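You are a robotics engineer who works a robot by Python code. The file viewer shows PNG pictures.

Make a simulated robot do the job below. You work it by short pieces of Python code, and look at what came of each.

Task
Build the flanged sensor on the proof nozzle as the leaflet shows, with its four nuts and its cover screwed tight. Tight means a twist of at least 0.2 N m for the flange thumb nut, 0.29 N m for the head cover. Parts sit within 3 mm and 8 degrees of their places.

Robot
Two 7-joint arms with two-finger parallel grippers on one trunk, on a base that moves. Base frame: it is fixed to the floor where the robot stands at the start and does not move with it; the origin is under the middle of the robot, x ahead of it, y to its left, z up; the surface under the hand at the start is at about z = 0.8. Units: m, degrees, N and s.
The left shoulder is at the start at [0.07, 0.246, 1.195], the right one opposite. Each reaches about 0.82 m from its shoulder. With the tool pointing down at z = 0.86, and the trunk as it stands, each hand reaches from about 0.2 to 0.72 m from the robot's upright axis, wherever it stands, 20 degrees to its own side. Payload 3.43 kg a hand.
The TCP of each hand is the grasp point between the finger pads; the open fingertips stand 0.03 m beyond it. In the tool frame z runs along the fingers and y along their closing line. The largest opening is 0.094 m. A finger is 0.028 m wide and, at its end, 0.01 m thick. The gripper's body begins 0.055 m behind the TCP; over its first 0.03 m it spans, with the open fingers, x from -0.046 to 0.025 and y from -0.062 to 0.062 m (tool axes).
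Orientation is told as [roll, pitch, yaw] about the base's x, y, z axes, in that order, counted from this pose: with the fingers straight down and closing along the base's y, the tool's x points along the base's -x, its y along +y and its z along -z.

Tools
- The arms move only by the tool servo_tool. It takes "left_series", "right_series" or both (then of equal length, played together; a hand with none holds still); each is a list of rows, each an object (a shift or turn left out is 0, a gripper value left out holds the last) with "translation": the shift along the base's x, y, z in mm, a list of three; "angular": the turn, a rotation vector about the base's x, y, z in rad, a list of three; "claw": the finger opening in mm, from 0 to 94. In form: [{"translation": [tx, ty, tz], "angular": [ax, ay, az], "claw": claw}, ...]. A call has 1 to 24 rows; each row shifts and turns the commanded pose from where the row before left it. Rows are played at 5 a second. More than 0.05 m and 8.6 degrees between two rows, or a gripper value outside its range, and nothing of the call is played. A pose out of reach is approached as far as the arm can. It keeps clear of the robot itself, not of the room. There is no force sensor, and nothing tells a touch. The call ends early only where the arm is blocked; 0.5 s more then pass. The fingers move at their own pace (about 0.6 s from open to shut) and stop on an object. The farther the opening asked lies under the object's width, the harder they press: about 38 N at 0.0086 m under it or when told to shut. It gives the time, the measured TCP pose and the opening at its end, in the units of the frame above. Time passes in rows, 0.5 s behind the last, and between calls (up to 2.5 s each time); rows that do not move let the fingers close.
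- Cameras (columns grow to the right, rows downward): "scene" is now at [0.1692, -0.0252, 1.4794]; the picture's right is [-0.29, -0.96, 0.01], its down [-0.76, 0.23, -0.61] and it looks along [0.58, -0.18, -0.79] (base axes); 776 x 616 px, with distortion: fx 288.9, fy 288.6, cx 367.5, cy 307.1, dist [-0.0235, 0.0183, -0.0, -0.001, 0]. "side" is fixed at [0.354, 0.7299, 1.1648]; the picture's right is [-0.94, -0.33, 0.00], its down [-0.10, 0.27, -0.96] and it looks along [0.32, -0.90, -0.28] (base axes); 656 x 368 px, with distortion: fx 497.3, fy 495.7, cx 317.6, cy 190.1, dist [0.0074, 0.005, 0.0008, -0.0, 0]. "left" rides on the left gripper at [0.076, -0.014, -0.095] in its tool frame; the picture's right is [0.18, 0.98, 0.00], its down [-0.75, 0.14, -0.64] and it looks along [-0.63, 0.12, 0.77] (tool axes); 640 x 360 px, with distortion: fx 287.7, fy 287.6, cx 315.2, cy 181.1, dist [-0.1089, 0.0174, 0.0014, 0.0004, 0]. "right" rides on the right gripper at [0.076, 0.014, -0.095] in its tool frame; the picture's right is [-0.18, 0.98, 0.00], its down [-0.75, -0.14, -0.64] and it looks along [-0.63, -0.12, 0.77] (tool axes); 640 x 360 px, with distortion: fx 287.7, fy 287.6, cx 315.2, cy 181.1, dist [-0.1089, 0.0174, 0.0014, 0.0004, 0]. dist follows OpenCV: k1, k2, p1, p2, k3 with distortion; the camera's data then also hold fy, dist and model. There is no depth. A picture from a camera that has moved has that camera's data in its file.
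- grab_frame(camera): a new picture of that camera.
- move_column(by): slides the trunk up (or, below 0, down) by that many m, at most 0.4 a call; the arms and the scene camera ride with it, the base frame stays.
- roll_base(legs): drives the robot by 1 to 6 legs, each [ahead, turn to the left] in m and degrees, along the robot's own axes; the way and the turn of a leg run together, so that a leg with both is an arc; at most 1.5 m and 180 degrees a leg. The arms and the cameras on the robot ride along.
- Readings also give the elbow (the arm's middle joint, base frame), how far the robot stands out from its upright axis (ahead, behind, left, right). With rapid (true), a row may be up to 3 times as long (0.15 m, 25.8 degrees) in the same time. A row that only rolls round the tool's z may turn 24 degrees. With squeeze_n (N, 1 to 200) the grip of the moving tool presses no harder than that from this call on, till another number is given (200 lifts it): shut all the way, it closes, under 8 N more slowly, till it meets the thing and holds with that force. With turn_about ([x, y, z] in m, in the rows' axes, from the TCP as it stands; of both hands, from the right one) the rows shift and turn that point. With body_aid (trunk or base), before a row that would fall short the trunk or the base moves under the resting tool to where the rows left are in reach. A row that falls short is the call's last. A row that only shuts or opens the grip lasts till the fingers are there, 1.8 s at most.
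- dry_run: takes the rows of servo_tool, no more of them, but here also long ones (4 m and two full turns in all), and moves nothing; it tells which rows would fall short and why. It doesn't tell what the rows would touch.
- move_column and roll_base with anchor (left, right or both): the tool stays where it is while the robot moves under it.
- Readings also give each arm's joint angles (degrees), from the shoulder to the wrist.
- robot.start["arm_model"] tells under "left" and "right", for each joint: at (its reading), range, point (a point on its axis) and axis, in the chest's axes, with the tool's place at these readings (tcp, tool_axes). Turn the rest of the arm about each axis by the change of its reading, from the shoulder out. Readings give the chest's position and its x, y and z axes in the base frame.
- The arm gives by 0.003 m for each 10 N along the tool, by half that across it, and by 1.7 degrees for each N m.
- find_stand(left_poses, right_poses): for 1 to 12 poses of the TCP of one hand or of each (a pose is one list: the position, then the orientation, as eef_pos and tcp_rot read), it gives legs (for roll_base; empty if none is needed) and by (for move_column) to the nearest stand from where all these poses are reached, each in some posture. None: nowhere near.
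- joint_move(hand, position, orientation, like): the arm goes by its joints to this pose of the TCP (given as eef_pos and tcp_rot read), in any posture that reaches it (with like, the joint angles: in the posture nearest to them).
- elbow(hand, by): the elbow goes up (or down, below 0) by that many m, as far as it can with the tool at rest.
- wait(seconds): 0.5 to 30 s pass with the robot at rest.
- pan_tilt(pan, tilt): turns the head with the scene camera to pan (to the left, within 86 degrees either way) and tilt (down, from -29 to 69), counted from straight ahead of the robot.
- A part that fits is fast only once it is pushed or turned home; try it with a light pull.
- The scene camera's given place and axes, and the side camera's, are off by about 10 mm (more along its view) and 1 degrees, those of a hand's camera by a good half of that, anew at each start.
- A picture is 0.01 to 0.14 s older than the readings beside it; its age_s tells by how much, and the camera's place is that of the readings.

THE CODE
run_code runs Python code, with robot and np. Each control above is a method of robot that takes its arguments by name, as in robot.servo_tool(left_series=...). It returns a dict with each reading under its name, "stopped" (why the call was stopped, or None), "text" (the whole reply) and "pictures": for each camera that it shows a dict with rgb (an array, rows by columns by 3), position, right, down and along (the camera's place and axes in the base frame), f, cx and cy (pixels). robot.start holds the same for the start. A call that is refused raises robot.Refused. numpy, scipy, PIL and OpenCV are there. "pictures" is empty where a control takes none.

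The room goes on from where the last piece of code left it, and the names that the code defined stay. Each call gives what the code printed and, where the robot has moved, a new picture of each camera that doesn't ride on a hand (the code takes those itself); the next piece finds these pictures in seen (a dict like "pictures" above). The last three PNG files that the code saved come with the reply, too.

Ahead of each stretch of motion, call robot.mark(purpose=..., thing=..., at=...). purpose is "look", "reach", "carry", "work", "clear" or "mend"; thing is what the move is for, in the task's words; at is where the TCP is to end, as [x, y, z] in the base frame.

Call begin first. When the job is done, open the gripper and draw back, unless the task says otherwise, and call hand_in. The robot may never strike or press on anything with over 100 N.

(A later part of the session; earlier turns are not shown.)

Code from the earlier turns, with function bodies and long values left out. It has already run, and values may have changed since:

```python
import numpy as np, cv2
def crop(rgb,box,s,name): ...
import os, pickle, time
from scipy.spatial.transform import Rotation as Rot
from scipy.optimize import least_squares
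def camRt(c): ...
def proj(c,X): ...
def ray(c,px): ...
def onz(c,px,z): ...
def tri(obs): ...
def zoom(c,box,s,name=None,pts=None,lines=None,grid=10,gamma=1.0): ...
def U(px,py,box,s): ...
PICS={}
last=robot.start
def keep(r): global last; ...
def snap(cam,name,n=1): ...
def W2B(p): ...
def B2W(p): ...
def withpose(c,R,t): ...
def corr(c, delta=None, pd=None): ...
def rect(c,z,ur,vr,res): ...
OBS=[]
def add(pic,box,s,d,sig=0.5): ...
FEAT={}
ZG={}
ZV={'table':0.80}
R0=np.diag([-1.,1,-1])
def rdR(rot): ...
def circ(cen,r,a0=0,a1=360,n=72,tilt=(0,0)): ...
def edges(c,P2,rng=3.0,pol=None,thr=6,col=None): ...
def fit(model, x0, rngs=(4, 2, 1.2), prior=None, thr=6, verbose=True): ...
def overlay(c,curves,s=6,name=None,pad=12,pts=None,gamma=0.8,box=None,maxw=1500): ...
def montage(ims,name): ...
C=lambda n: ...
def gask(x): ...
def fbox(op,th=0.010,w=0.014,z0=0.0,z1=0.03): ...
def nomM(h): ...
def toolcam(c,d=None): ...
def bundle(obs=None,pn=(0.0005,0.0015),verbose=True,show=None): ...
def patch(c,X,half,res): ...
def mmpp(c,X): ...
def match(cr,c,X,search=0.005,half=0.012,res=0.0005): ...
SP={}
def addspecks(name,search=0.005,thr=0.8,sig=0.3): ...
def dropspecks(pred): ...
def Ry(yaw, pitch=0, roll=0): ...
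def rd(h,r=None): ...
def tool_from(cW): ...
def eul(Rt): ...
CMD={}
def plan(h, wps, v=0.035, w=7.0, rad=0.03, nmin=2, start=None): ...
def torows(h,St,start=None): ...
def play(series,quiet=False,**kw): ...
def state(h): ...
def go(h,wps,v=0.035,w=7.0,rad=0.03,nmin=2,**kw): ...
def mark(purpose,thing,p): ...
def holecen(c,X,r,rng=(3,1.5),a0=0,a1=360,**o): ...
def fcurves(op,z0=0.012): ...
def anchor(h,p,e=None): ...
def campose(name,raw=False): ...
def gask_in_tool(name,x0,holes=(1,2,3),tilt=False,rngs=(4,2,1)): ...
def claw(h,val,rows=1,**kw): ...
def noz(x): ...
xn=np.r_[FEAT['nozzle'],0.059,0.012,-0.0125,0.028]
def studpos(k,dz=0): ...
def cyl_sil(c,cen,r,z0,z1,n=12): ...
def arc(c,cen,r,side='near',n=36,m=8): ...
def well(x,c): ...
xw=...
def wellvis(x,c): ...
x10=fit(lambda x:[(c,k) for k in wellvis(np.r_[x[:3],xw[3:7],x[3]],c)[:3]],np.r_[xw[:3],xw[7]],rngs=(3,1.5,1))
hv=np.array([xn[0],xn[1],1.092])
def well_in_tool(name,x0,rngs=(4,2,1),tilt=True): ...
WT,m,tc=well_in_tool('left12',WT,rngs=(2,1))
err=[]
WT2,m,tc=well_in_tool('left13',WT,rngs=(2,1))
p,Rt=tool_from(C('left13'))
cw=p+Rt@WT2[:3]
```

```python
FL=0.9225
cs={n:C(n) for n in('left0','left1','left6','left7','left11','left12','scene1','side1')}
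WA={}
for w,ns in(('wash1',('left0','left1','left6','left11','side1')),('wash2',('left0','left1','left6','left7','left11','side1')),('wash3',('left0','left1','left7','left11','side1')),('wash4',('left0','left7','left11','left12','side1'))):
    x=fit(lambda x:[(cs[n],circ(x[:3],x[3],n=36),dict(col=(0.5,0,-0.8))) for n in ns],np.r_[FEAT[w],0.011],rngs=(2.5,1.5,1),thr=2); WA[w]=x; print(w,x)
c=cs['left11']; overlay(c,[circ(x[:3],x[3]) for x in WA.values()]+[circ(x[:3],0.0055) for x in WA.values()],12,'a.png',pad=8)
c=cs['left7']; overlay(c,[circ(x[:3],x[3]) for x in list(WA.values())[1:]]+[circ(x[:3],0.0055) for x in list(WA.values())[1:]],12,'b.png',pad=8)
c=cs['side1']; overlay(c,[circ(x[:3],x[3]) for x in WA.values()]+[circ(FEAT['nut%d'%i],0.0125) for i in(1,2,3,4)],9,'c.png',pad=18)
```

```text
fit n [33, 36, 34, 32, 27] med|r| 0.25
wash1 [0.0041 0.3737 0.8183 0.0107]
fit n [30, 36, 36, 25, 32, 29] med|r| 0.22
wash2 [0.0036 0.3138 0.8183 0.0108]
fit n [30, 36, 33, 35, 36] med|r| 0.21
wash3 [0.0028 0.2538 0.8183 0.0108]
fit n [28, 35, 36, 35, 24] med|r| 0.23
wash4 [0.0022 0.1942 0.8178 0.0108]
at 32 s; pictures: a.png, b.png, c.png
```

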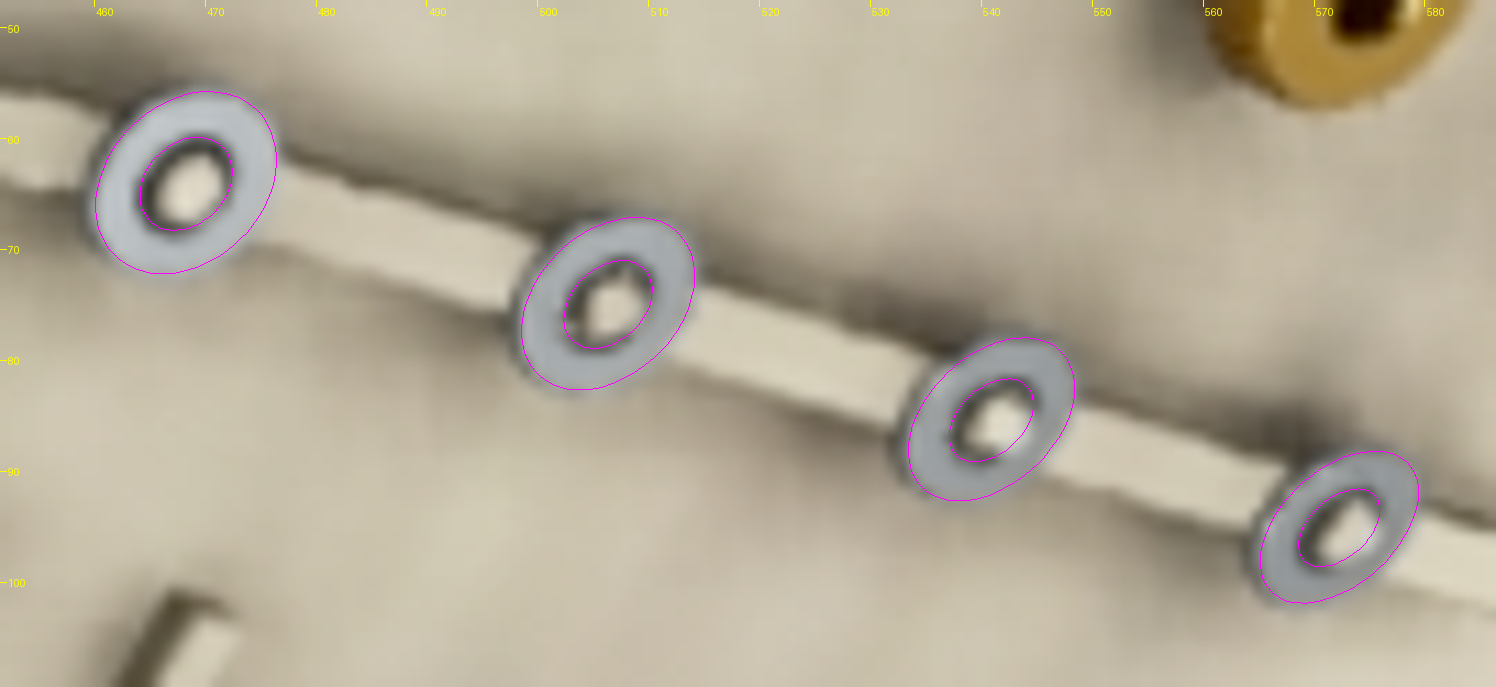

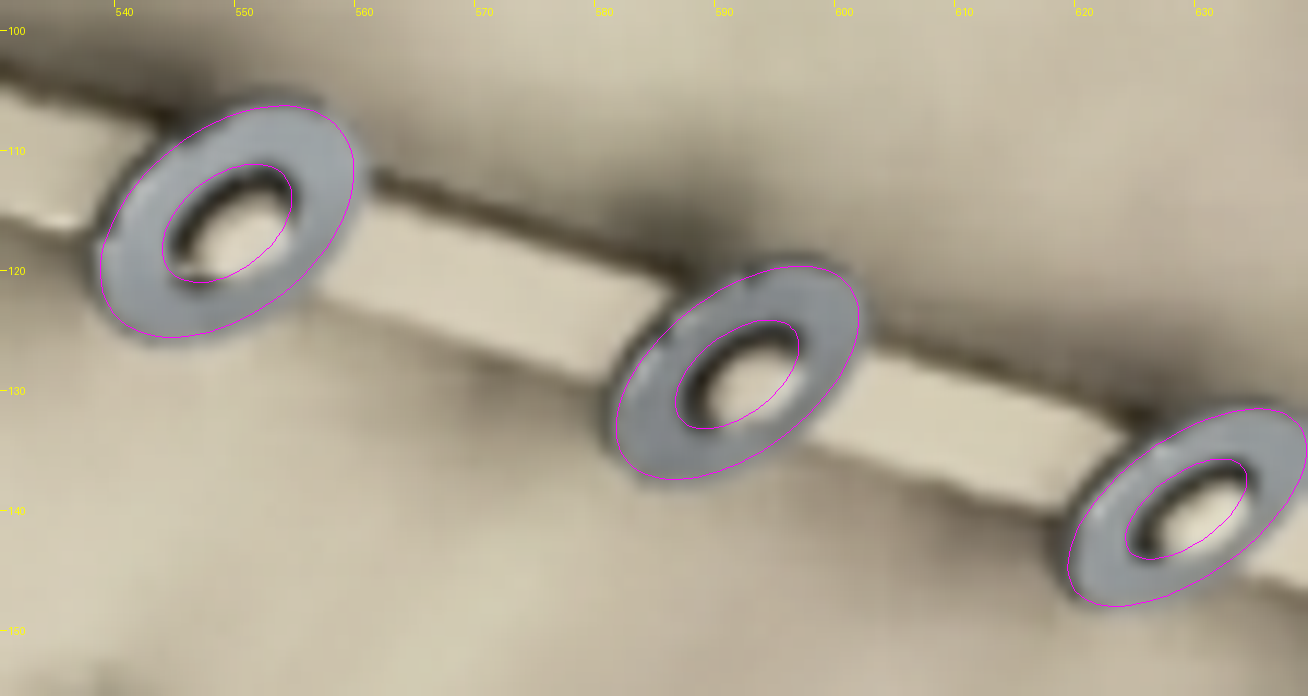

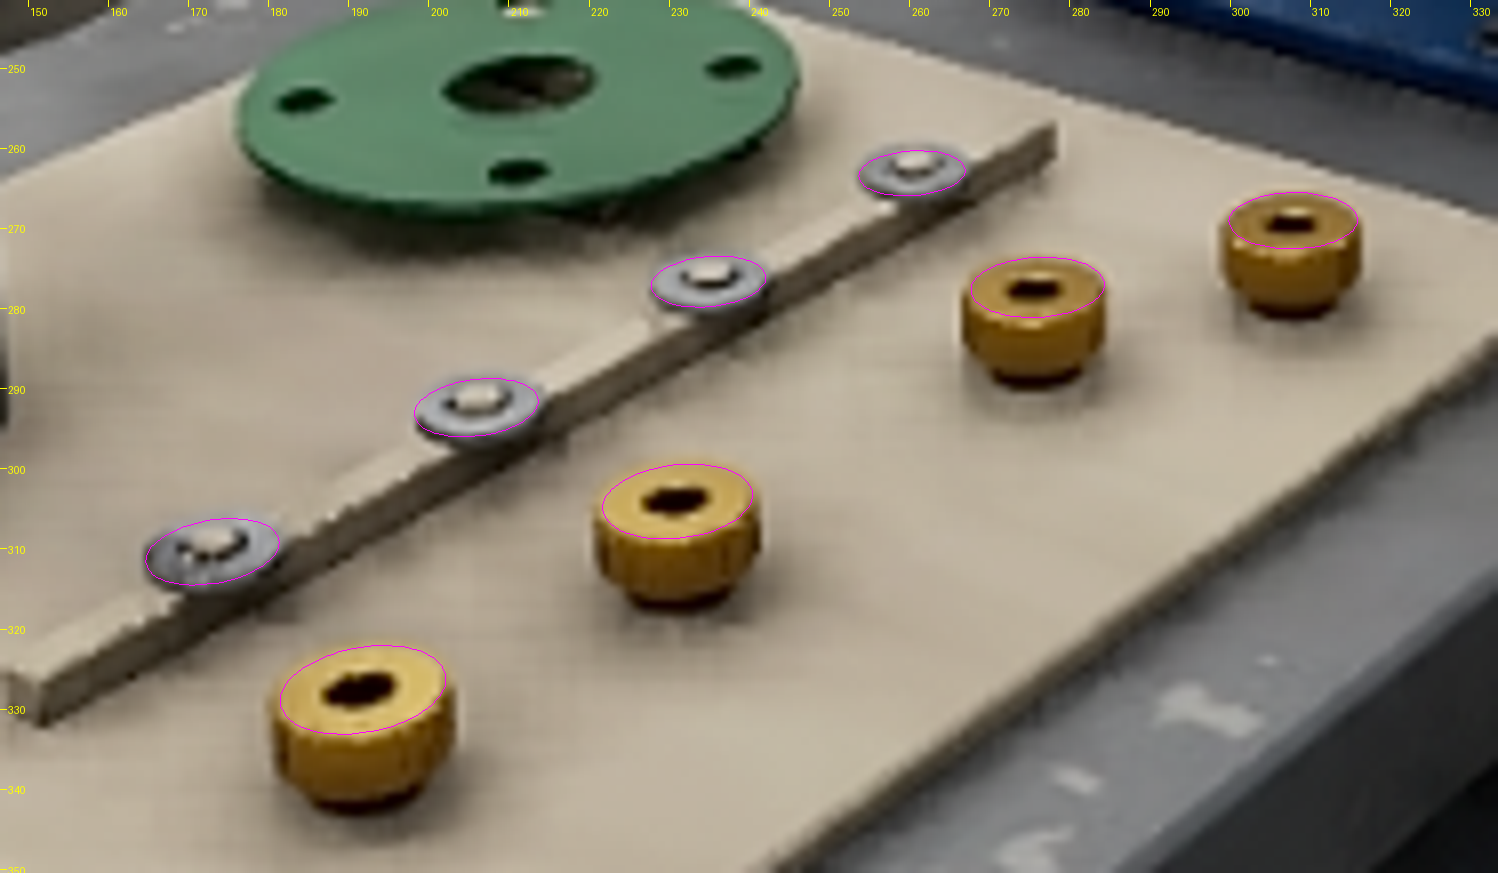

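```python
mark('clear','thermowell',[0.005,-0.006,1.03])
go('left',[dict(d=[0.0006,0,0.0022],claw=34)],nmin=3,quiet=True)
anchor('left',[0.0052,-0.0064,0.964])
w=WA['wash4']; gp=np.array([w[0],w[1],w[2]+0.025])
mark('reach','washer 1',gp)
go('left',[dict(d=[0,0,0.075],rad=0.018),dict(p=[w[0],w[1]-0.03,1.0],yaw=-75,rad=0.06),dict(p=gp+[0,0,0.05],e=[0,0,-90],claw=32,rad=0.03),dict(p=gp+[0,0,0.013])],v=0.04,w=7.5)
def look(h,name,n=3,search=0.004,show=False):
    snap(h,name,n); k=addspecks(name,search)
    if k>=2: bundle(verbose=show,show=2)
    p,e=campose(name); pr,er=campose(name,True); print(name,'specks',k,'pose',p,e.round(2),'raw-pose',((pr-p)*1e3).round(1),'| pose-cmd',((p-CMD[h]['p'])*1e3).round(1))
    return C(name)
t0=time.time(); c=look('left','left14',show=True); print(time.time()-t0)
overlay(c,[circ(x[:3],x[3]) for x in WA.values()],3,'a.png',box=(0,0,640,360))
```

```text
left t=37.5 cmd [0.0022 0.1942 0.8558] [  0.   0. -90.] | meas-cmd [ 0.7 -0.3 -1.4] [ 0.1 -0.1 -0.2] open 0.0327 j [112.1, 40.0, 39.2, 111.0, -71.2, -58.6, -12.1]
scene [ 2.4 -9.6 -6. ] [-0.05 -0.31 -0.58] +- [0.8 0.8 1. ] [0.08 0.07 0.07]
side [ 6.4  1.3 -3.3] [ 0.1   0.01 -0.24] +- [1.  1.1 1.1] [0.04 0.06 0.04]
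left [-3.6 -1.6  1.3] [-0.08 -0.43 -0.41] +- [0.2 0.4 0.9] [0.06 0.04 0.05]
right [ 5.9 -0.9  1.1] [-0.09  0.47  0.6 ] +- [0.3 0.4 1. ] [0.08 0.08 0.07]
left13 18 med 0.11 max 0.33 [0.26 0.08 0.14] [-0.   -0.03 -0.02]
left14 3 med 0.11 max 0.41 [0.14 0.05 0.17] [-0.   -0.03  0.01]
{'table': 0.7987, 'stud': 0.938, 'w': 0.0135, 'zt': 0.03, 'do': 0.0004} finger res [-0.1  0.  -0.4 -0.5  0.5  0.4 -0.   0.1 -0.  -0.5  0.8 -0.6 -0.4  0.4 -0.1  0.7]
left14 specks 3 pose [0.0023 0.1933 0.8552] [  0.06  -0.09 -90.39] raw-pose [-0.2 -0.1 -0.2] | pose-cmd [ 0.2 -0.8 -0.6]
4.537401914596558
at 37 s; pictures: scene, side, a.png
```

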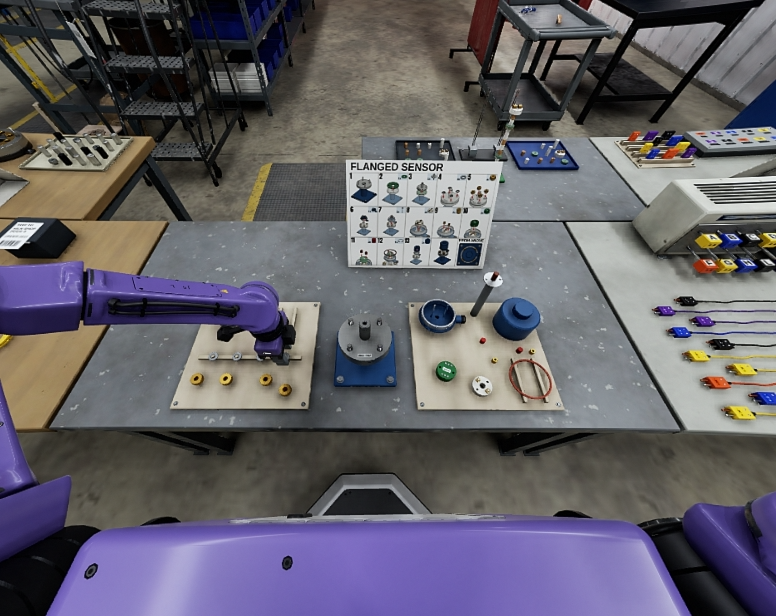

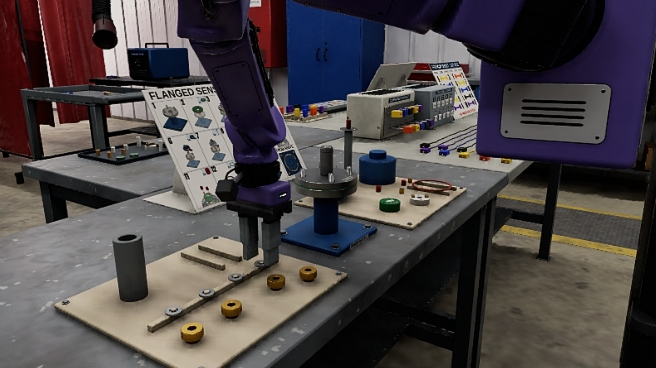

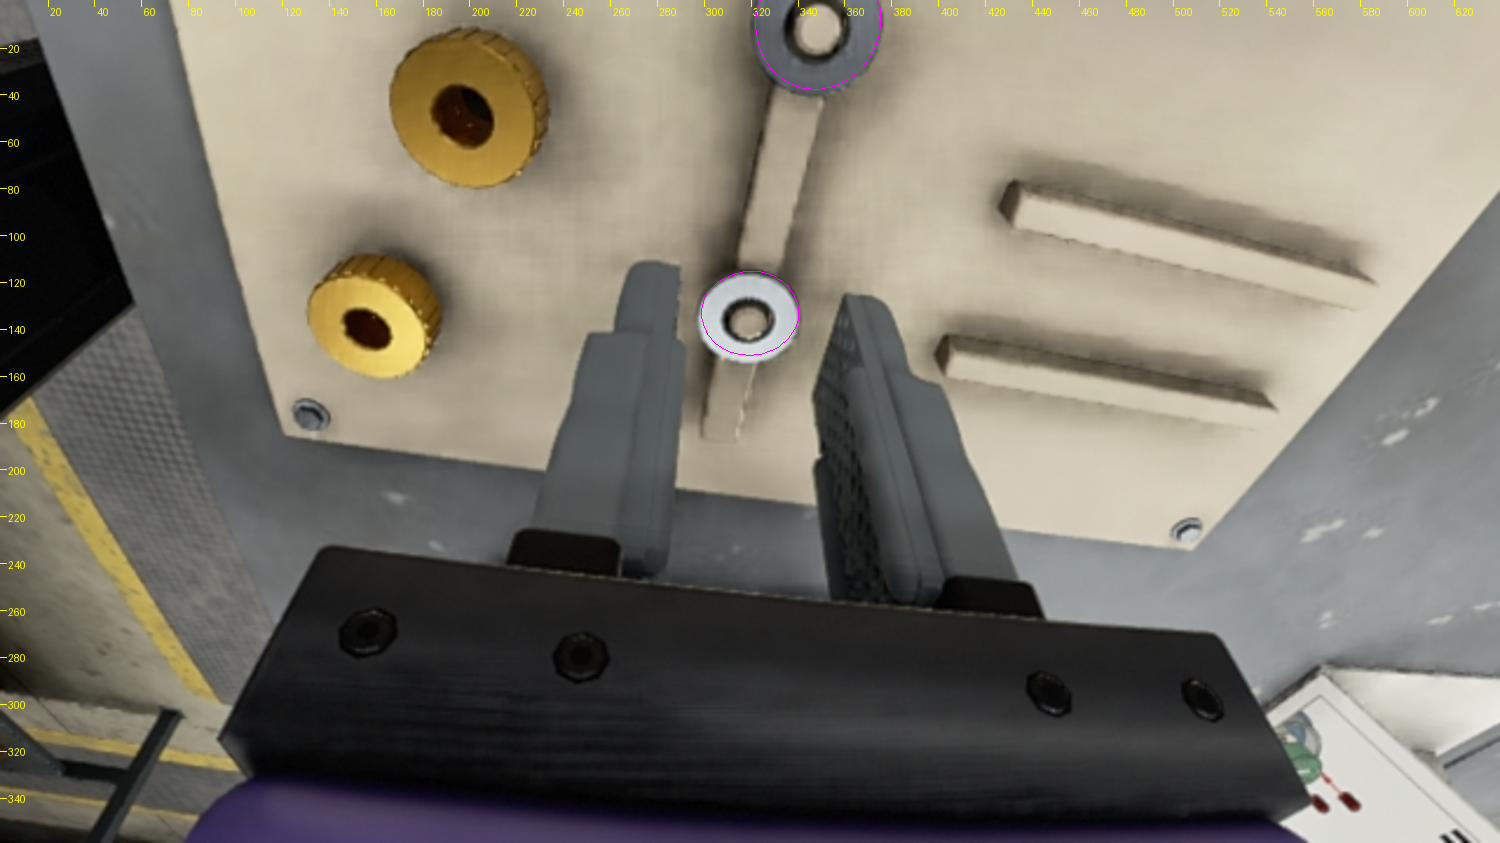

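```python
def washer_m(c,x):  # x: u,v,ztop,R,thick
    return [(c,arc(c,x[:3],x[3],'far',24),{}),(c,arc(c,x[:3]-np.array([0,0,x[4]]),x[3],'near',24),{})]
c=C('left14')
x=fit(lambda x:[(c,circ([x[0],x[1],0.819],x[2],n=48),dict(pol=-1)),(c,circ([x[0],x[1],0.819],x[3],n=24),dict(pol=1))],[0.0022,0.1935,0.011,0.0058],rngs=(2.5,1.2)); print(x)
ims=[overlay(c,[circ([x[0],x[1],0.819],x[2]),circ([x[0],x[1],0.819],x[3])],14,pad=6)]
x=fit(lambda x:[(c,circ([x[0],x[1],0.819],x[2],20,340,n=48),{}),(c,circ([x[0],x[1],0.819],x[3],n=24),dict(pol=1))],[0.0028,0.2538,0.011,0.0058],rngs=(2.5,1.2)); print(x)
ims.append(overlay(c,[circ([x[0],x[1],0.819],x[2]),circ([x[0],x[1],0.819],x[3])],12,pad=6))
montage(ims,'a.png')
# nuts
NU={}
for w,ns in(('nut1',('left0','left6','left11','side1','scene1')),('nut2',('left0','left6','left11','side1','scene1')),('nut3',('left0','left6','left7','left11','left14','side1','scene1')),('nut4',('left0','left7','left14','side1','scene1'))):
    cc=[C(n) for n in ns]
    x=fit(lambda x:[(c,circ(x[:3],x[3],n=24),dict(pol=1)) for c in cc],np.r_[FEAT[w],0.0055],rngs=(3,1.5,1)); NU[w]=x; print(w,x)
def nutm(c,x,R=0.0135): return [circ(x[:3],x[3]),circ(x[:3],R-0.001),circ(x[:3]-[0,0,0.001],R),arc(c,x[:3]-[0,0,0.012],R)]
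overlay(c,nutm(c,NU['nut3'])+nutm(c,NU['nut4']),6,'b.png')
```

```text
fit n [48, 24] med|r| 0.13
[0.0019 0.1932 0.0111 0.0059]
fit n [23, 18] med|r| 0.14
[0.0027 0.2532 0.0115 0.0058]
fit n [24, 24, 24, 24, 24] med|r| 0.12
nut1 [-0.055   0.3949  0.8234  0.0052]
fit n [24, 24, 24, 24, 24] med|r| 0.15
nut2 [-0.0556  0.325   0.8234  0.0052]
fit n [24, 24, 24, 24, 17, 24, 24] med|r| 0.16
nut3 [-0.0574  0.2299  0.8232  0.0053]
fit n [24, 23, 24, 24, 24] med|r| 0.21
nut4 [-0.0819  0.1801  0.8232  0.0054]
at 37 s; pictures: a.png, b.png
```

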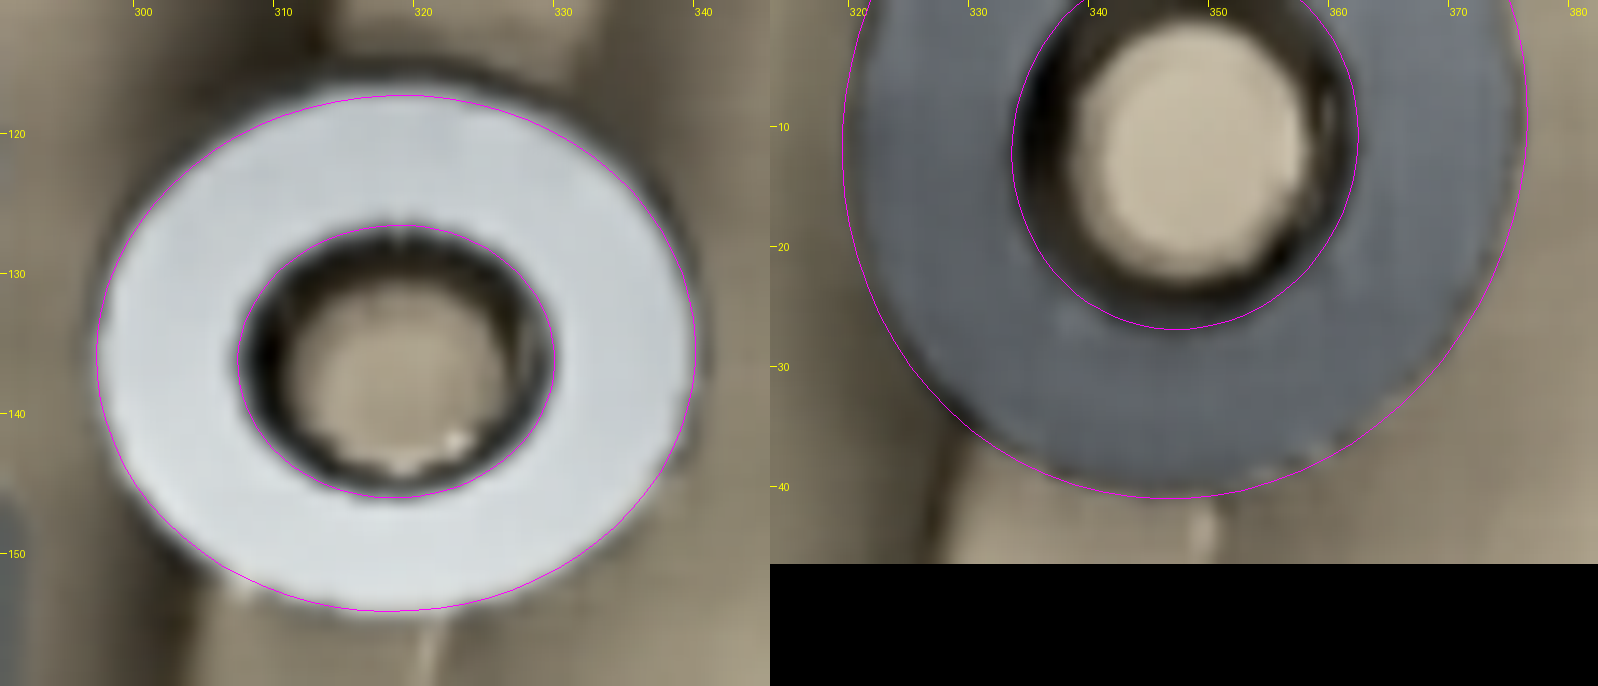

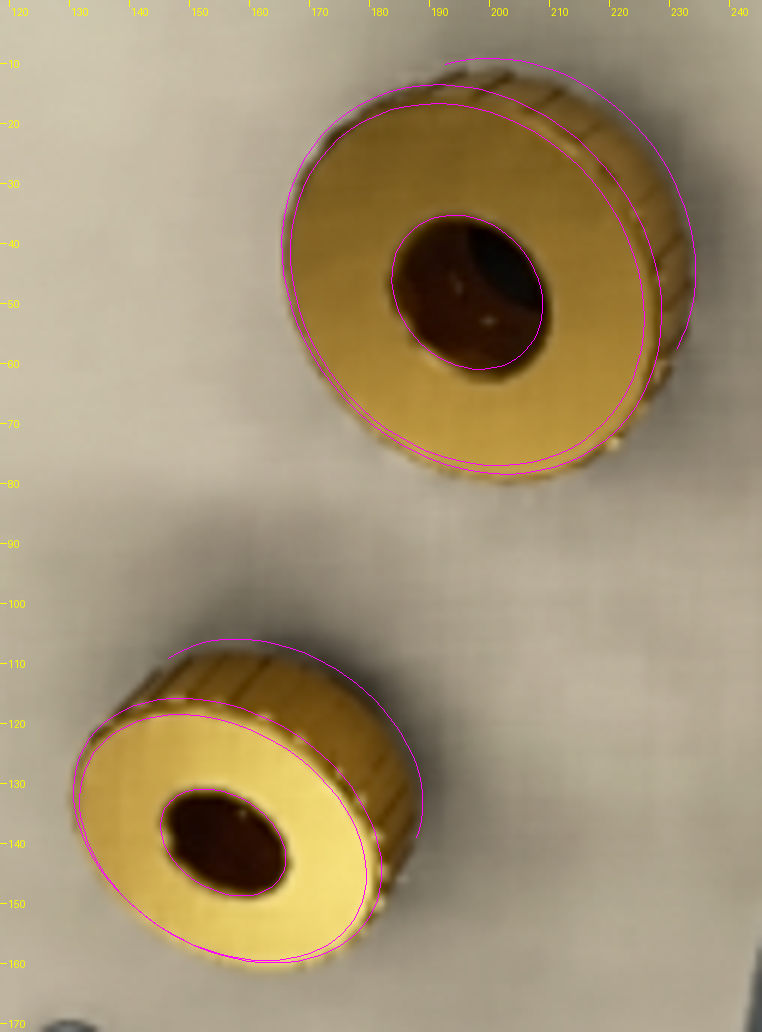

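```python
OBS[:]=[o for o in OBS if not(o[1].startswith('nut') or o[1].startswith('wash'))]
for w,ns in(('nut1',('left0','left6','left11','side1','scene1')),('nut2',('left0','left6','left11','side1','scene1')),('nut3',('left0','left6','left7','left11','left14','side1','scene1')),('nut4',('left0','left7','left14','side1','scene1'))):
    FEAT[w]=NU[w][:3].copy(); ZG[w]='nut'
    for n in ns: OBS.append((n,w,holecen(C(n),NU[w][:3],0.0054,(2,1),pol=1)[0],0.3))
ZV['nut']=0.8233; ZV['wash']=0.819
for w,ns in(('wash1',('left0','left1','left11')),('wash2',('left0','left1','left6','left11')),('wash3',('left0','left1','left6','left7','left11','left14')),('wash4',('left0','left7','left11','left12','left14'))):
    FEAT[w]=np.r_[WA[w][:2],0.819]; ZG[w]='wash'
    for n in ns: OBS.append((n,w,holecen(C(n),FEAT[w],0.0113,(2.5,1),col=(0.5,0,-0.8))[0] if n!='left14' else holecen(C(n),FEAT[w]-[0,0.0007,0],0.0058,(2,1),pol=1)[0],0.4))
for n,ks in(('left8',(1,2,3)),('left9',(1,2,3)),('left13',(1,2))):
    for k in ks:
        if n=='left9': continue
        p,x_=holecen(C(n),FEAT['st%d'%k],0.0038,(1.5,1),pol=-1); OBS.append((n,'st%d'%k,p,0.5))
# more specks, from the sharper hand pictures
def freetable(X,m=0.014):
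    u,v=X[:2]
    if u<-0.155+m or u>0.42 or abs(v)>0.66: return False
    if -0.125-m<u<0.178+m and (0.125-m<v<0.445+m or -0.47-m<v<-0.125+m): return False
    if abs(u-0.005)<0.075+m and abs(v+0.006)<0.075+m: return False
    if u>0.305-m and -0.40<v<0.06: return False
    return True
def newspecks(name,excl=(),thr=5,mind=0.012):
    c=C(name); res_=0.001; ur=(-0.16,0.42); vr=(-0.68,0.62)
    im=rect(c,ZV['table'],ur,vr,res_); g=im.mean(2).astype(np.float32)
    dog=cv2.GaussianBlur(g,(0,0),1.5)-cv2.GaussianBlur(g,(0,0),6)
    bg=cv2.medianBlur(im,15).astype(np.float32); m=bg.mean(2)
    rngm=cv2.dilate(m,np.ones((27,27),np.uint8))-cv2.erode(m,np.ones((27,27),np.uint8))
    ok=(rngm<22)&(m>60)&(np.abs(bg[...,0]-bg[...,2]+5)<14)&(np.abs(bg[...,1]-m)<5)
    mx=(dog==cv2.dilate(dog,np.ones((13,13),np.uint8)))&(dog>thr)&ok
    ex=np.array([FEAT[f] if f in FEAT else onz(C(SP[f][0]),SP[f][1],ZV['table']) for f in SP]); keys=list(SP); n=0; up=0
    for i,j in zip(*np.nonzero(mx)):
        X=np.array([ur[1]-i*res_,vr[1]-j*res_,ZV['table']])
        if not freetable(X) or mmpp(c,X)>0.0016: continue
        q=proj(c,X)[0]
        if q[1]>225 and 90<q[0]<570: continue
        if np.linalg.norm(ex-X,axis=1).min()<mind: continue
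        SP['%s_%d'%(name,n)]=(name,q); n+=1
    return n
for n in('left1','left0','left11','left12','left10','left6','left7','left2'):
    print(n,newspecks(n),end='; ')
    for m_ in list(SP):
        pass
hp=[n for n in PICS if PICS[n]['cam'] in('left','right') and n not in('left5',)]
for n in hp+['scene1']: print(n,addspecks(n,0.003,thr=0.82),end='; ')
cnt={}
for o in OBS: cnt[o[1]]=cnt.get(o[1],0)+1
for f in list(SP):
    if SP[f][0]!='scene1' and cnt.get(f,0)<3:
        SP.pop(f); ZG.pop(f,None); FEAT.pop(f,None); OBS[:]=[o for o in OBS if o[1]!=f]
print(len(SP)); bundle(pn=(0.0006,0.0012))
for f in FEAT:
    if f not in SP: print(f,FEAT[f])
```

```text
left1 6; left0 2; left11 1; left12 0; left10 8; left6 1; left7 1; left2 2; right0 44; left0 27; left1 52; right1 39; left2 10; left3 8; left4 9; left6 15; left7 19; left8 12; left9 13; left10 26; left11 44; left12 28; left13 18; left14 8; scene1 10; 145
scene [  2.2 -10.1  -5.8] [-0.   -0.33 -0.58] +- [0.8 0.9 1. ] [0.07 0.07 0.06]
side [ 5.7  1.4 -2.7] [ 0.1  -0.03 -0.23] +- [1.  1.  1.1] [0.04 0.05 0.04]
left [-3.6 -1.6  1.4] [-0.11 -0.42 -0.42] +- [0.2 0.4 0.8] [0.04 0.04 0.04]
right [ 5.9 -0.8  1.1] [-0.1   0.48  0.62] +- [0.2 0.4 0.9] [0.08 0.07 0.06]
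scene0 112 med 0.11 max 1.00 [-0.03 -0.18  0.11] [ 0. -0.  0.]
left0 46 med 0.12 max 0.65 [-0.27 -0.18 -0.14] [-0.    0.02  0.06]
side1 46 med 0.19 max 1.03 [-0. -0. -0.] [ 0. -0. -0.]
right0 50 med 0.12 max 1.35 [-0.49 -0.35  0.47] [-0.07  0.02 -0.02]
scene1 157 med 0.07 max 1.43 [ 0.06  0.17 -0.06] [-0.    0.   -0.01]
left1 67 med 0.10 max 0.35 [0.07 0.14 0.13] [-0.04 -0.03 -0.06]
right1 42 med 0.09 max 0.58 [-0.22  0.27  0.06] [ 0.   -0.01  0.05]
left2 15 med 0.08 max 0.40 [-0.78  0.06 -0.57] [-0.01  0.03  0.01]
left3 11 med 0.09 max 0.33 [-0.32 -0.43  1.05] [-0.01 -0.03  0.03]
left6 26 med 0.09 max 0.32 [-0.3  -0.44 -0.52] [0.02 0.03 0.05]
left11 51 med 0.06 max 0.31 [-0.16  0.41  0.05] [ 0.08  0.01 -0.  ]
left7 23 med 0.10 max 0.31 [ 0.1  -0.47 -0.16] [-0.04 -0.02 -0.01]
left14 12 med 0.14 max 0.36 [-0.16  0.34  0.47] [-0.01 -0.03 -0.02]
left12 29 med 0.10 max 0.40 [ 0.65  0.38 -0.11] [ 0.03 -0.05 -0.  ]
left8 15 med 0.12 max 0.36 [ 0.52  0.14 -1.  ] [-0.03  0.09 -0.01]
left13 20 med 0.10 max 0.45 [ 0.4  -0.02  0.27] [ 0.   -0.   -0.01]
left10 31 med 0.11 max 0.40 [ 0.19 -0.51 -0.73] [-0.03  0.01 -0.04]
left4 9 med 0.17 max 0.30 [0.84 0.28 0.18] [ 0.03 -0.03  0.03]
left9 13 med 0.17 max 0.89 [-0.04  0.41  0.48] [-0.03 -0.01 -0.01]
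{'table': 0.7986, 'stud': 0.9377, 'nut': 0.8233, 'wash': 0.8189, 'w': 0.0135, 'zt': 0.03, 'do': 0.0004} finger res [-0.   0.  -0.4 -0.5  0.5  0.4  0.   0.1  0.  -0.6  0.8 -0.7 -0.4  0.4 -0.1  0.8]
base_BL [0.0647 0.0526 0.8125]
base_FL [-0.0563  0.055   0.8137]
base_FR [-0.0572 -0.0659  0.8126]
cover [ 0.0935 -0.4013  0.8868]
gasket [0.0985 0.2072 0.8194]
green [-0.0397 -0.2013  0.826 ]
ltray_BR [0.1632 0.133  0.8076]
ltray_FL [-0.1096  0.4304  0.8106]
ltray_FR [-0.1122  0.1365  0.8082]
nozzle [ 0.0043 -0.0063  0.9092]
nut1 [-0.0549  0.3947  0.8233]
nut2 [-0.0557  0.3248  0.8233]
nut3 [-0.0575  0.2296  0.8232]
nut4 [-0.0822  0.1802  0.8233]
rtray_BL [ 0.1599 -0.1397  0.8077]
rtray_FL [-0.1155 -0.1371  0.8073]
rtray_FR [-0.1189 -0.4532  0.8066]
wash1 [0.0036 0.3734 0.8189]
wash2 [0.003  0.3134 0.8189]
wash3 [0.0024 0.2534 0.8189]
wash4 [0.0015 0.1934 0.8189]
welltop [0.1033 0.3611 0.9637]
white [-0.077  -0.2814  0.8205]
gh0 [0.1308 0.2385 0.8197]
gh1 [0.0674 0.2393 0.8194]
gh2 [0.0666 0.1758 0.8195]
gh3 [0.1303 0.1748 0.8192]
st0 [0.0364 0.0252 0.9377]
st1 [-0.0272  0.026   0.9377]
st2 [-0.0279 -0.0376  0.9377]
st3 [ 0.0358 -0.0384  0.9377]
at 37 s; pictures: none, as the robot has not moved
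```

```python
xn[:3]=[0.0043,-0.0062,0.9092]; xn[6]=0.0285; FL=0.9227
REFC={}
def speckobs(name,search=0.004,thr=0.8):
    c=C(name); o=[]
    for f,(rn,px) in SP.items():
        if f not in FEAT: continue
        if rn not in REFC: REFC[rn]=C(rn)
        X=onz(REFC[rn],px,ZV['table']); m=match(REFC[rn],c,X,search)
        if m is None or m[0]<thr: continue
        o.append((FEAT[f],proj(c,m[1])[0],max(0.25,0.2*mmpp(REFC[rn],X)/mmpp(c,X))))
    return o
def locate(name,extra=(),pn=(0.0007,0.0010),redo=False):
    c0=PICS[name]
    if redo or 'sp' not in c0: c0['sp']=speckobs(name)
    o=list(c0['sp'])+list(extra)
    if not o: return 0,0
    X=np.array([a[0] for a in o]); q=np.array([a[1] for a in o]); s=np.array([a[2] for a in o])[:,None]
    def res(pd): return np.r_[((proj(corr(c0,pd=pd),X)-q)/s).ravel(),pd/np.repeat(pn,3)]
    r=least_squares(res,c0.get('pd',np.zeros(6)),loss='cauchy',f_scale=2.0,x_scale=1e-3); c0['pd']=r.x
    return len(o),np.median(np.linalg.norm(proj(C(name),X)-q,axis=1))
def report(name):
    h=PICS[name]['cam']; p,e=campose(name); pr,er=campose(name,True)
    print(name,'pose',p,e.round(2),'raw-pose',((pr-p)*1e3).round(1),'| pose-cmd',((p-CMD[h]['p'])*1e3).round(1))
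def look(h,name,n=3):
    snap(h,name,n); print('located',locate(name),end=' '); report(name); return C(name)
def ring_in_tool(name,x0,R,r,rngs=(4,2,1),zsig=0.002,pol=None):
    tc=toolcam(PICS[name])
    def model(x):
        o=[(tc,circ(x[:3],r,n=32),{})]
        for a0 in(-50,130): o.append((tc,circ(x[:3],R,a0,a0+100,n=20),{}))
        return o
    x=fit(model,x0,rngs=rngs,prior=[1,1,zsig]); return x,[m[1] for m in model(x)],tc
anchor('left',*campose('left14'))
w=FEAT['wash4']; gp=w+[0,0,0.025]
go('left',[dict(p=gp,e=[0,0,-90])],v=0.006,quiet=True)
claw('left',10,squeeze_n=14)
c=look('left','left15')
x,ks,tc=ring_in_tool('left15',[0,0,0.025],0.0111,0.0058); print(x)
overlay(tc,ks,12,'a.png',pad=25)
```

```text
left t=40.6 cmd [0.0015 0.1934 0.8439] [  0.   0. -90.] | meas-cmd [ 1.8 -1.3  0.5] [-0.3 -0.1  0. ] open 0.0217 j [110.7, 39.1, 38.7, 109.8, -71.8, -57.0, -12.3]
located (6, np.float64(0.11355690754261752)) left15 pose [0.0017 0.1936 0.8438] [ -0.26  -0.12 -90.02] raw-pose [-0.  -0.4  1.2] | pose-cmd [ 0.2  0.2 -0.1]
fit n [32, 20, 17] med|r| 0.16
[ 0.0013 -0.0001  0.0229]
at 41 s; pictures: scene, side, a.png
```

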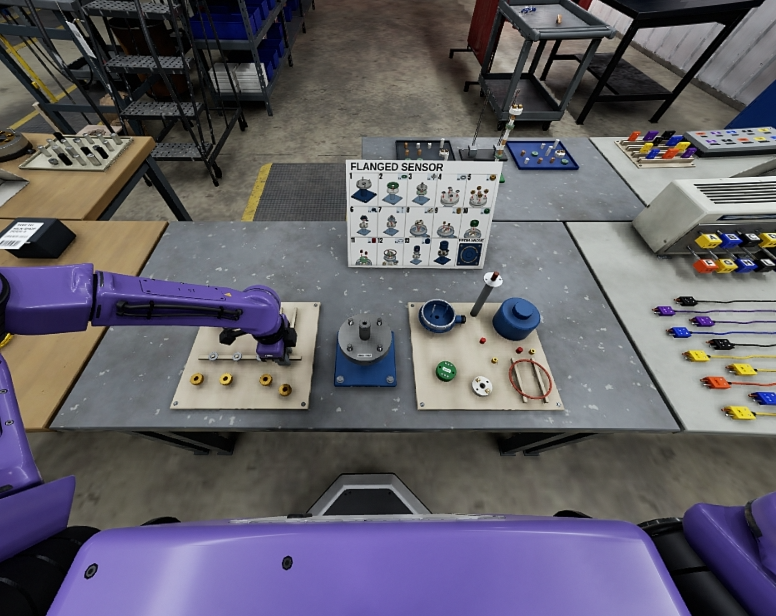

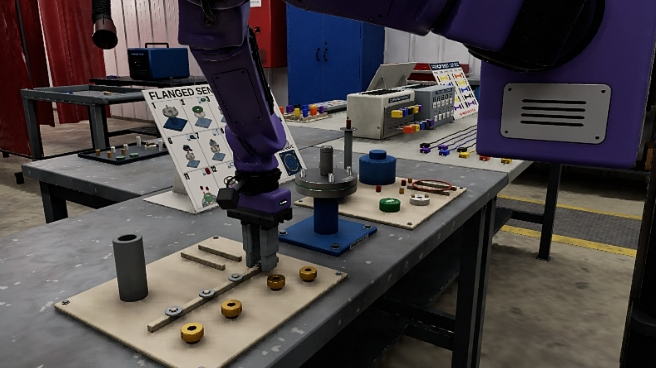

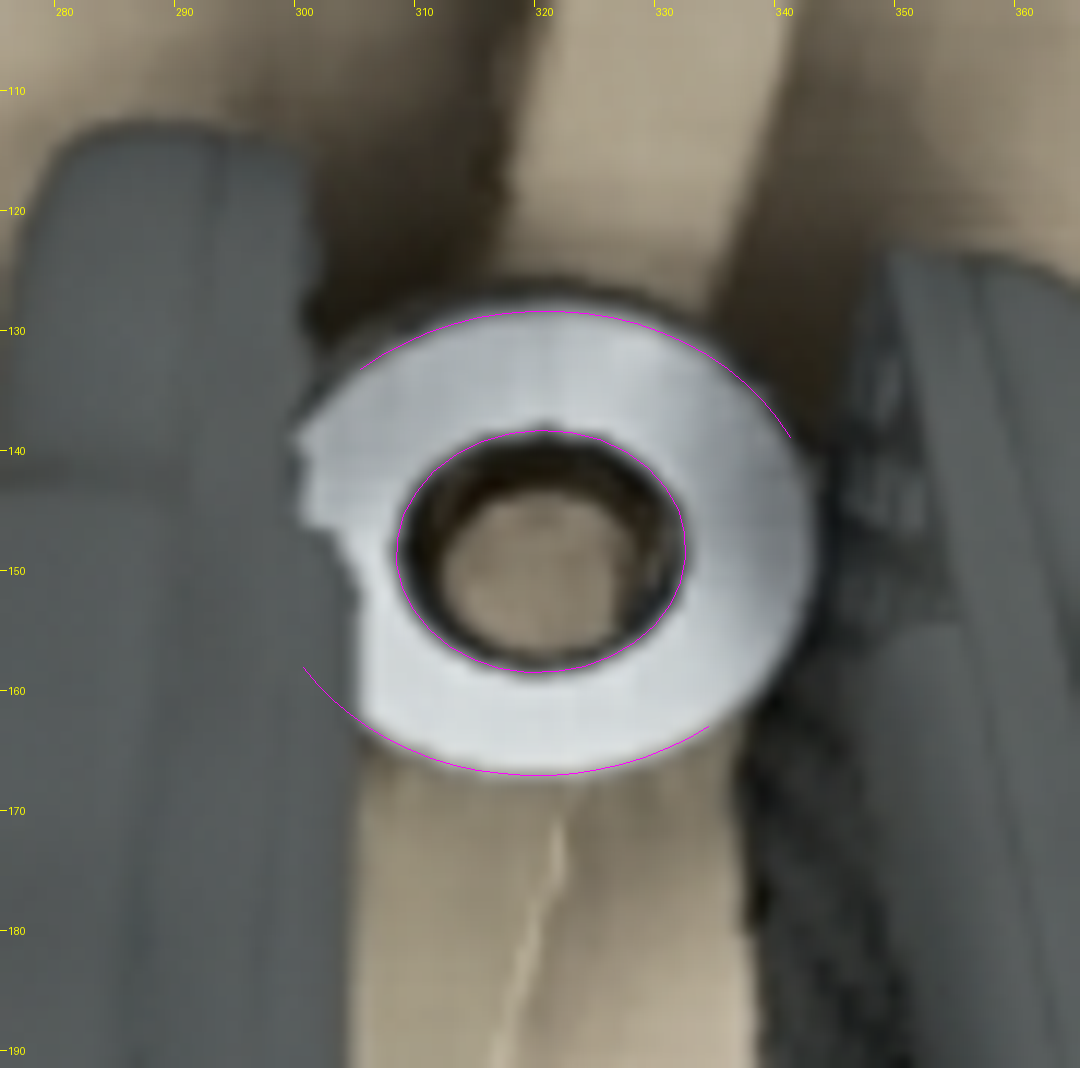

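```python
def stud(k): return FEAT['st%d'%k].copy()
def studobs(name,ks,r=0.0038):
    c=C(name); o=[]
    for k in ks:
        p,x_=holecen(c,stud(k),r,(1.5,1),pol=None)
        if abs(x_[2]-r)<0.0006 and np.linalg.norm(x_[:2]-stud(k)[:2])<0.0012: o.append((stud(k),p,0.5))
    return o
def carry_washer(k,wt,over):
    s=stud(k); Rt=Ry(-90); hv=s+[0,0,0.0045]-Rt@wt
    mark('carry','washer',[hv[0],hv[1],0.9545])
    p0=CMD['left']['p']; top=1.025 if over else 0.992
    go('left',[dict(d=[0,0,0.03],rad=0.02),dict(p=[p0[0],max(0.15,p0[1]-0.12),top-0.012 if over else top],rad=0.05),dict(p=[hv[0],hv[1],top],e=[0,0,-90],rad=0.018),dict(p=hv)],v=0.04,quiet=True)
def check_washer(name,k,wt):
    c=look('left',name)
    x,ks,tc=ring_in_tool(name,wt,0.0111,0.0058,zsig=0.00005)
    p,Rt=tool_from(c); e=stud(k)-(p+Rt@x); print('washer in tool',x,'stud-washer mm',(e*1e3).round(2))
    ims=[overlay(c,[circ(stud(j),0.0038) for j in range(4)]+[circ([xn[0],xn[1],FL],0.0585)],4),overlay(c,[circ(stud(k),0.0038),(circ(p+Rt@x,0.0058),(0,255,255))],14,pad=12)]
    montage(ims,'a.png'); return e
anchor('left',*campose('left15'))
wt,_,_=ring_in_tool('left15',[0,0,0.0249],0.0111,0.0058,zsig=0.00005); print(wt)
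carry_washer(3,wt,True)
e=check_washer('left16',3,wt)
```

```text
fit n [32, 20, 17] med|r| 0.16
[ 0.0013 -0.0001  0.0229]
located (16, np.float64(0.12135457268428035)) left16 pose [ 0.0367 -0.0392  0.9646] [ -0.02   0.27 -90.08] raw-pose [-0.5 -0.5 -0.4] | pose-cmd [ 0.8  0.4 -0.5]
fit n [30, 20, 17] med|r| 0.14
washer in tool [ 0.001  -0.0002  0.0259] stud-washer mm [-0.76 -0.33 -0.97]
at 44 s; pictures: scene, side, a.png
```

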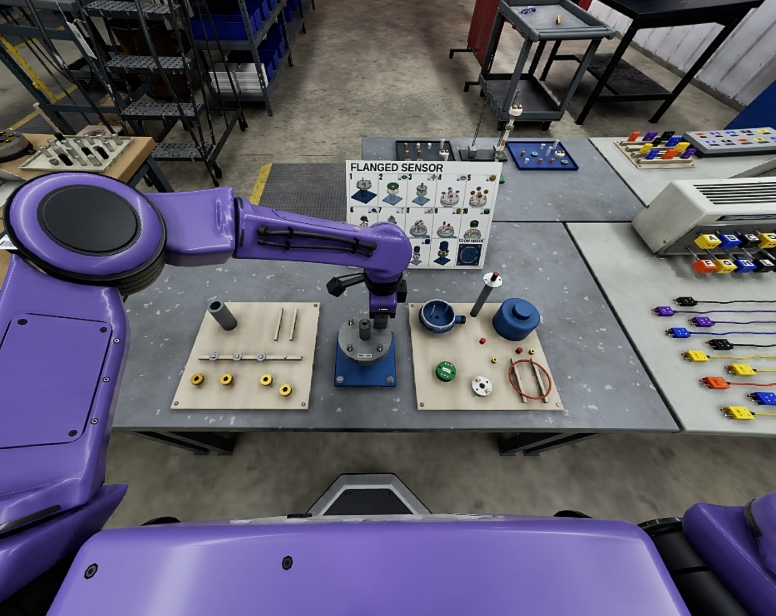

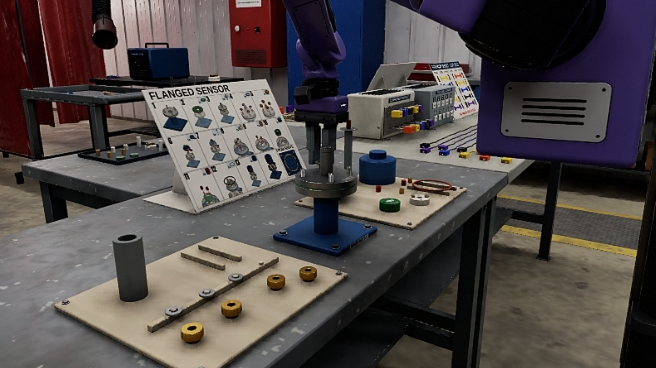

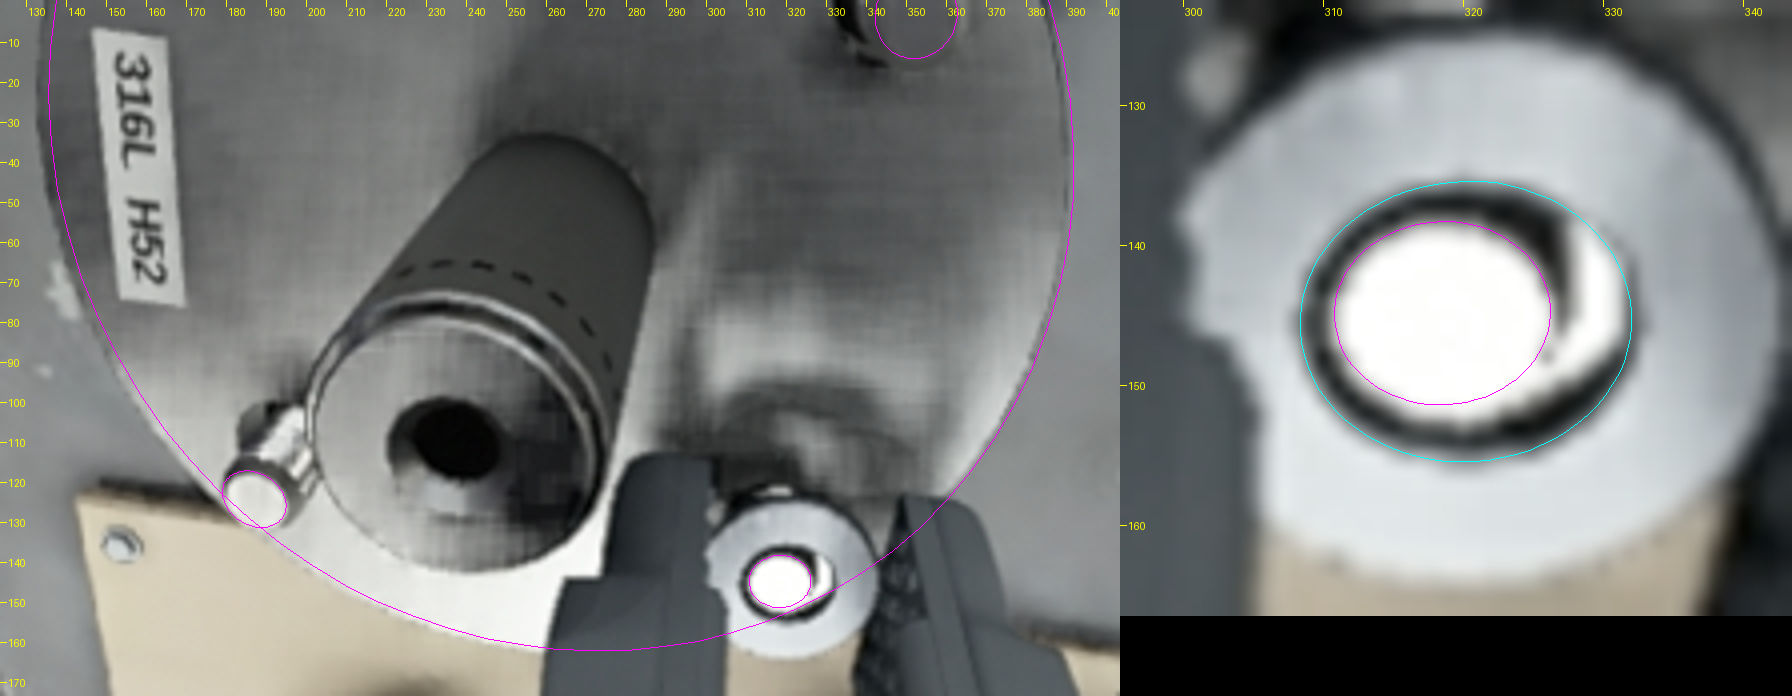

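```python
def fit(model,x0,rngs=(4,2,1.2),prior=None,thr=6,verbose=True):
    x=np.array(x0,float); x0=x.copy()
    for rng in rngs:
        ms=model(x); E=[edges(m[0],proj(m[0],m[1]),rng,thr=thr,**(m[2] if len(m)>2 else {})) for m in ms]; fs=max(0.3,rng/5)
        def res0(y): return np.concatenate([((proj(m[0],m[1])-e[0])*e[1]).sum(1)[e[2]] for m,e in zip(model(y),E)])
        def res(y):
            r=res0(y); r=np.sign(r)*fs*np.sqrt(np.log1p((r/fs)**2))
            return r if prior is None else np.r_[r,0.6*(y-x0)/np.array(prior)]
        x=least_squares(res,x,x_scale=1e-3).x
    if verbose: print('fit n',[int(e[2].sum()) for e in E],'med|r| %.2f'%np.median(np.abs(res0(x))))
    return x
for n in('left15','left16'):
    tc=toolcam(PICS[n])
    x=fit(lambda x:[(tc,circ([x[0],x[1],0.0249],x[2],n=32)),(tc,circ([x[0],x[1],0.0249],x[3],-50,50,n=20)),(tc,circ([x[0],x[1],0.0249],x[3],130,215,n=20)),(tc,circ([x[0],x[1],0.0249],x[3],60,120,n=12))],[0.0005,0,0.0058,0.0111],rngs=(3,1.5,1)); print(n,x*1e3)
montage([zoom(PICS[n],(280,105,365,180),9,gamma=0.7) for n in('left15','left16')],'a.png')
c=snap('side','side5',3); zoom(c,(295,130,365,200),14,'b.png',gamma=0.6)
print(last['left_opening'])
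```

```text
fit n [32, 20, 20, 12] med|r| 0.14
left15 [-0.0228  0.1611  5.9711 11.2225]
fit n [26, 20, 19, 12] med|r| 0.24
left16 [ 1.7141 -0.4549  4.2791 11.0631]
0.0217
at 44 s; pictures: a.png, b.png
```

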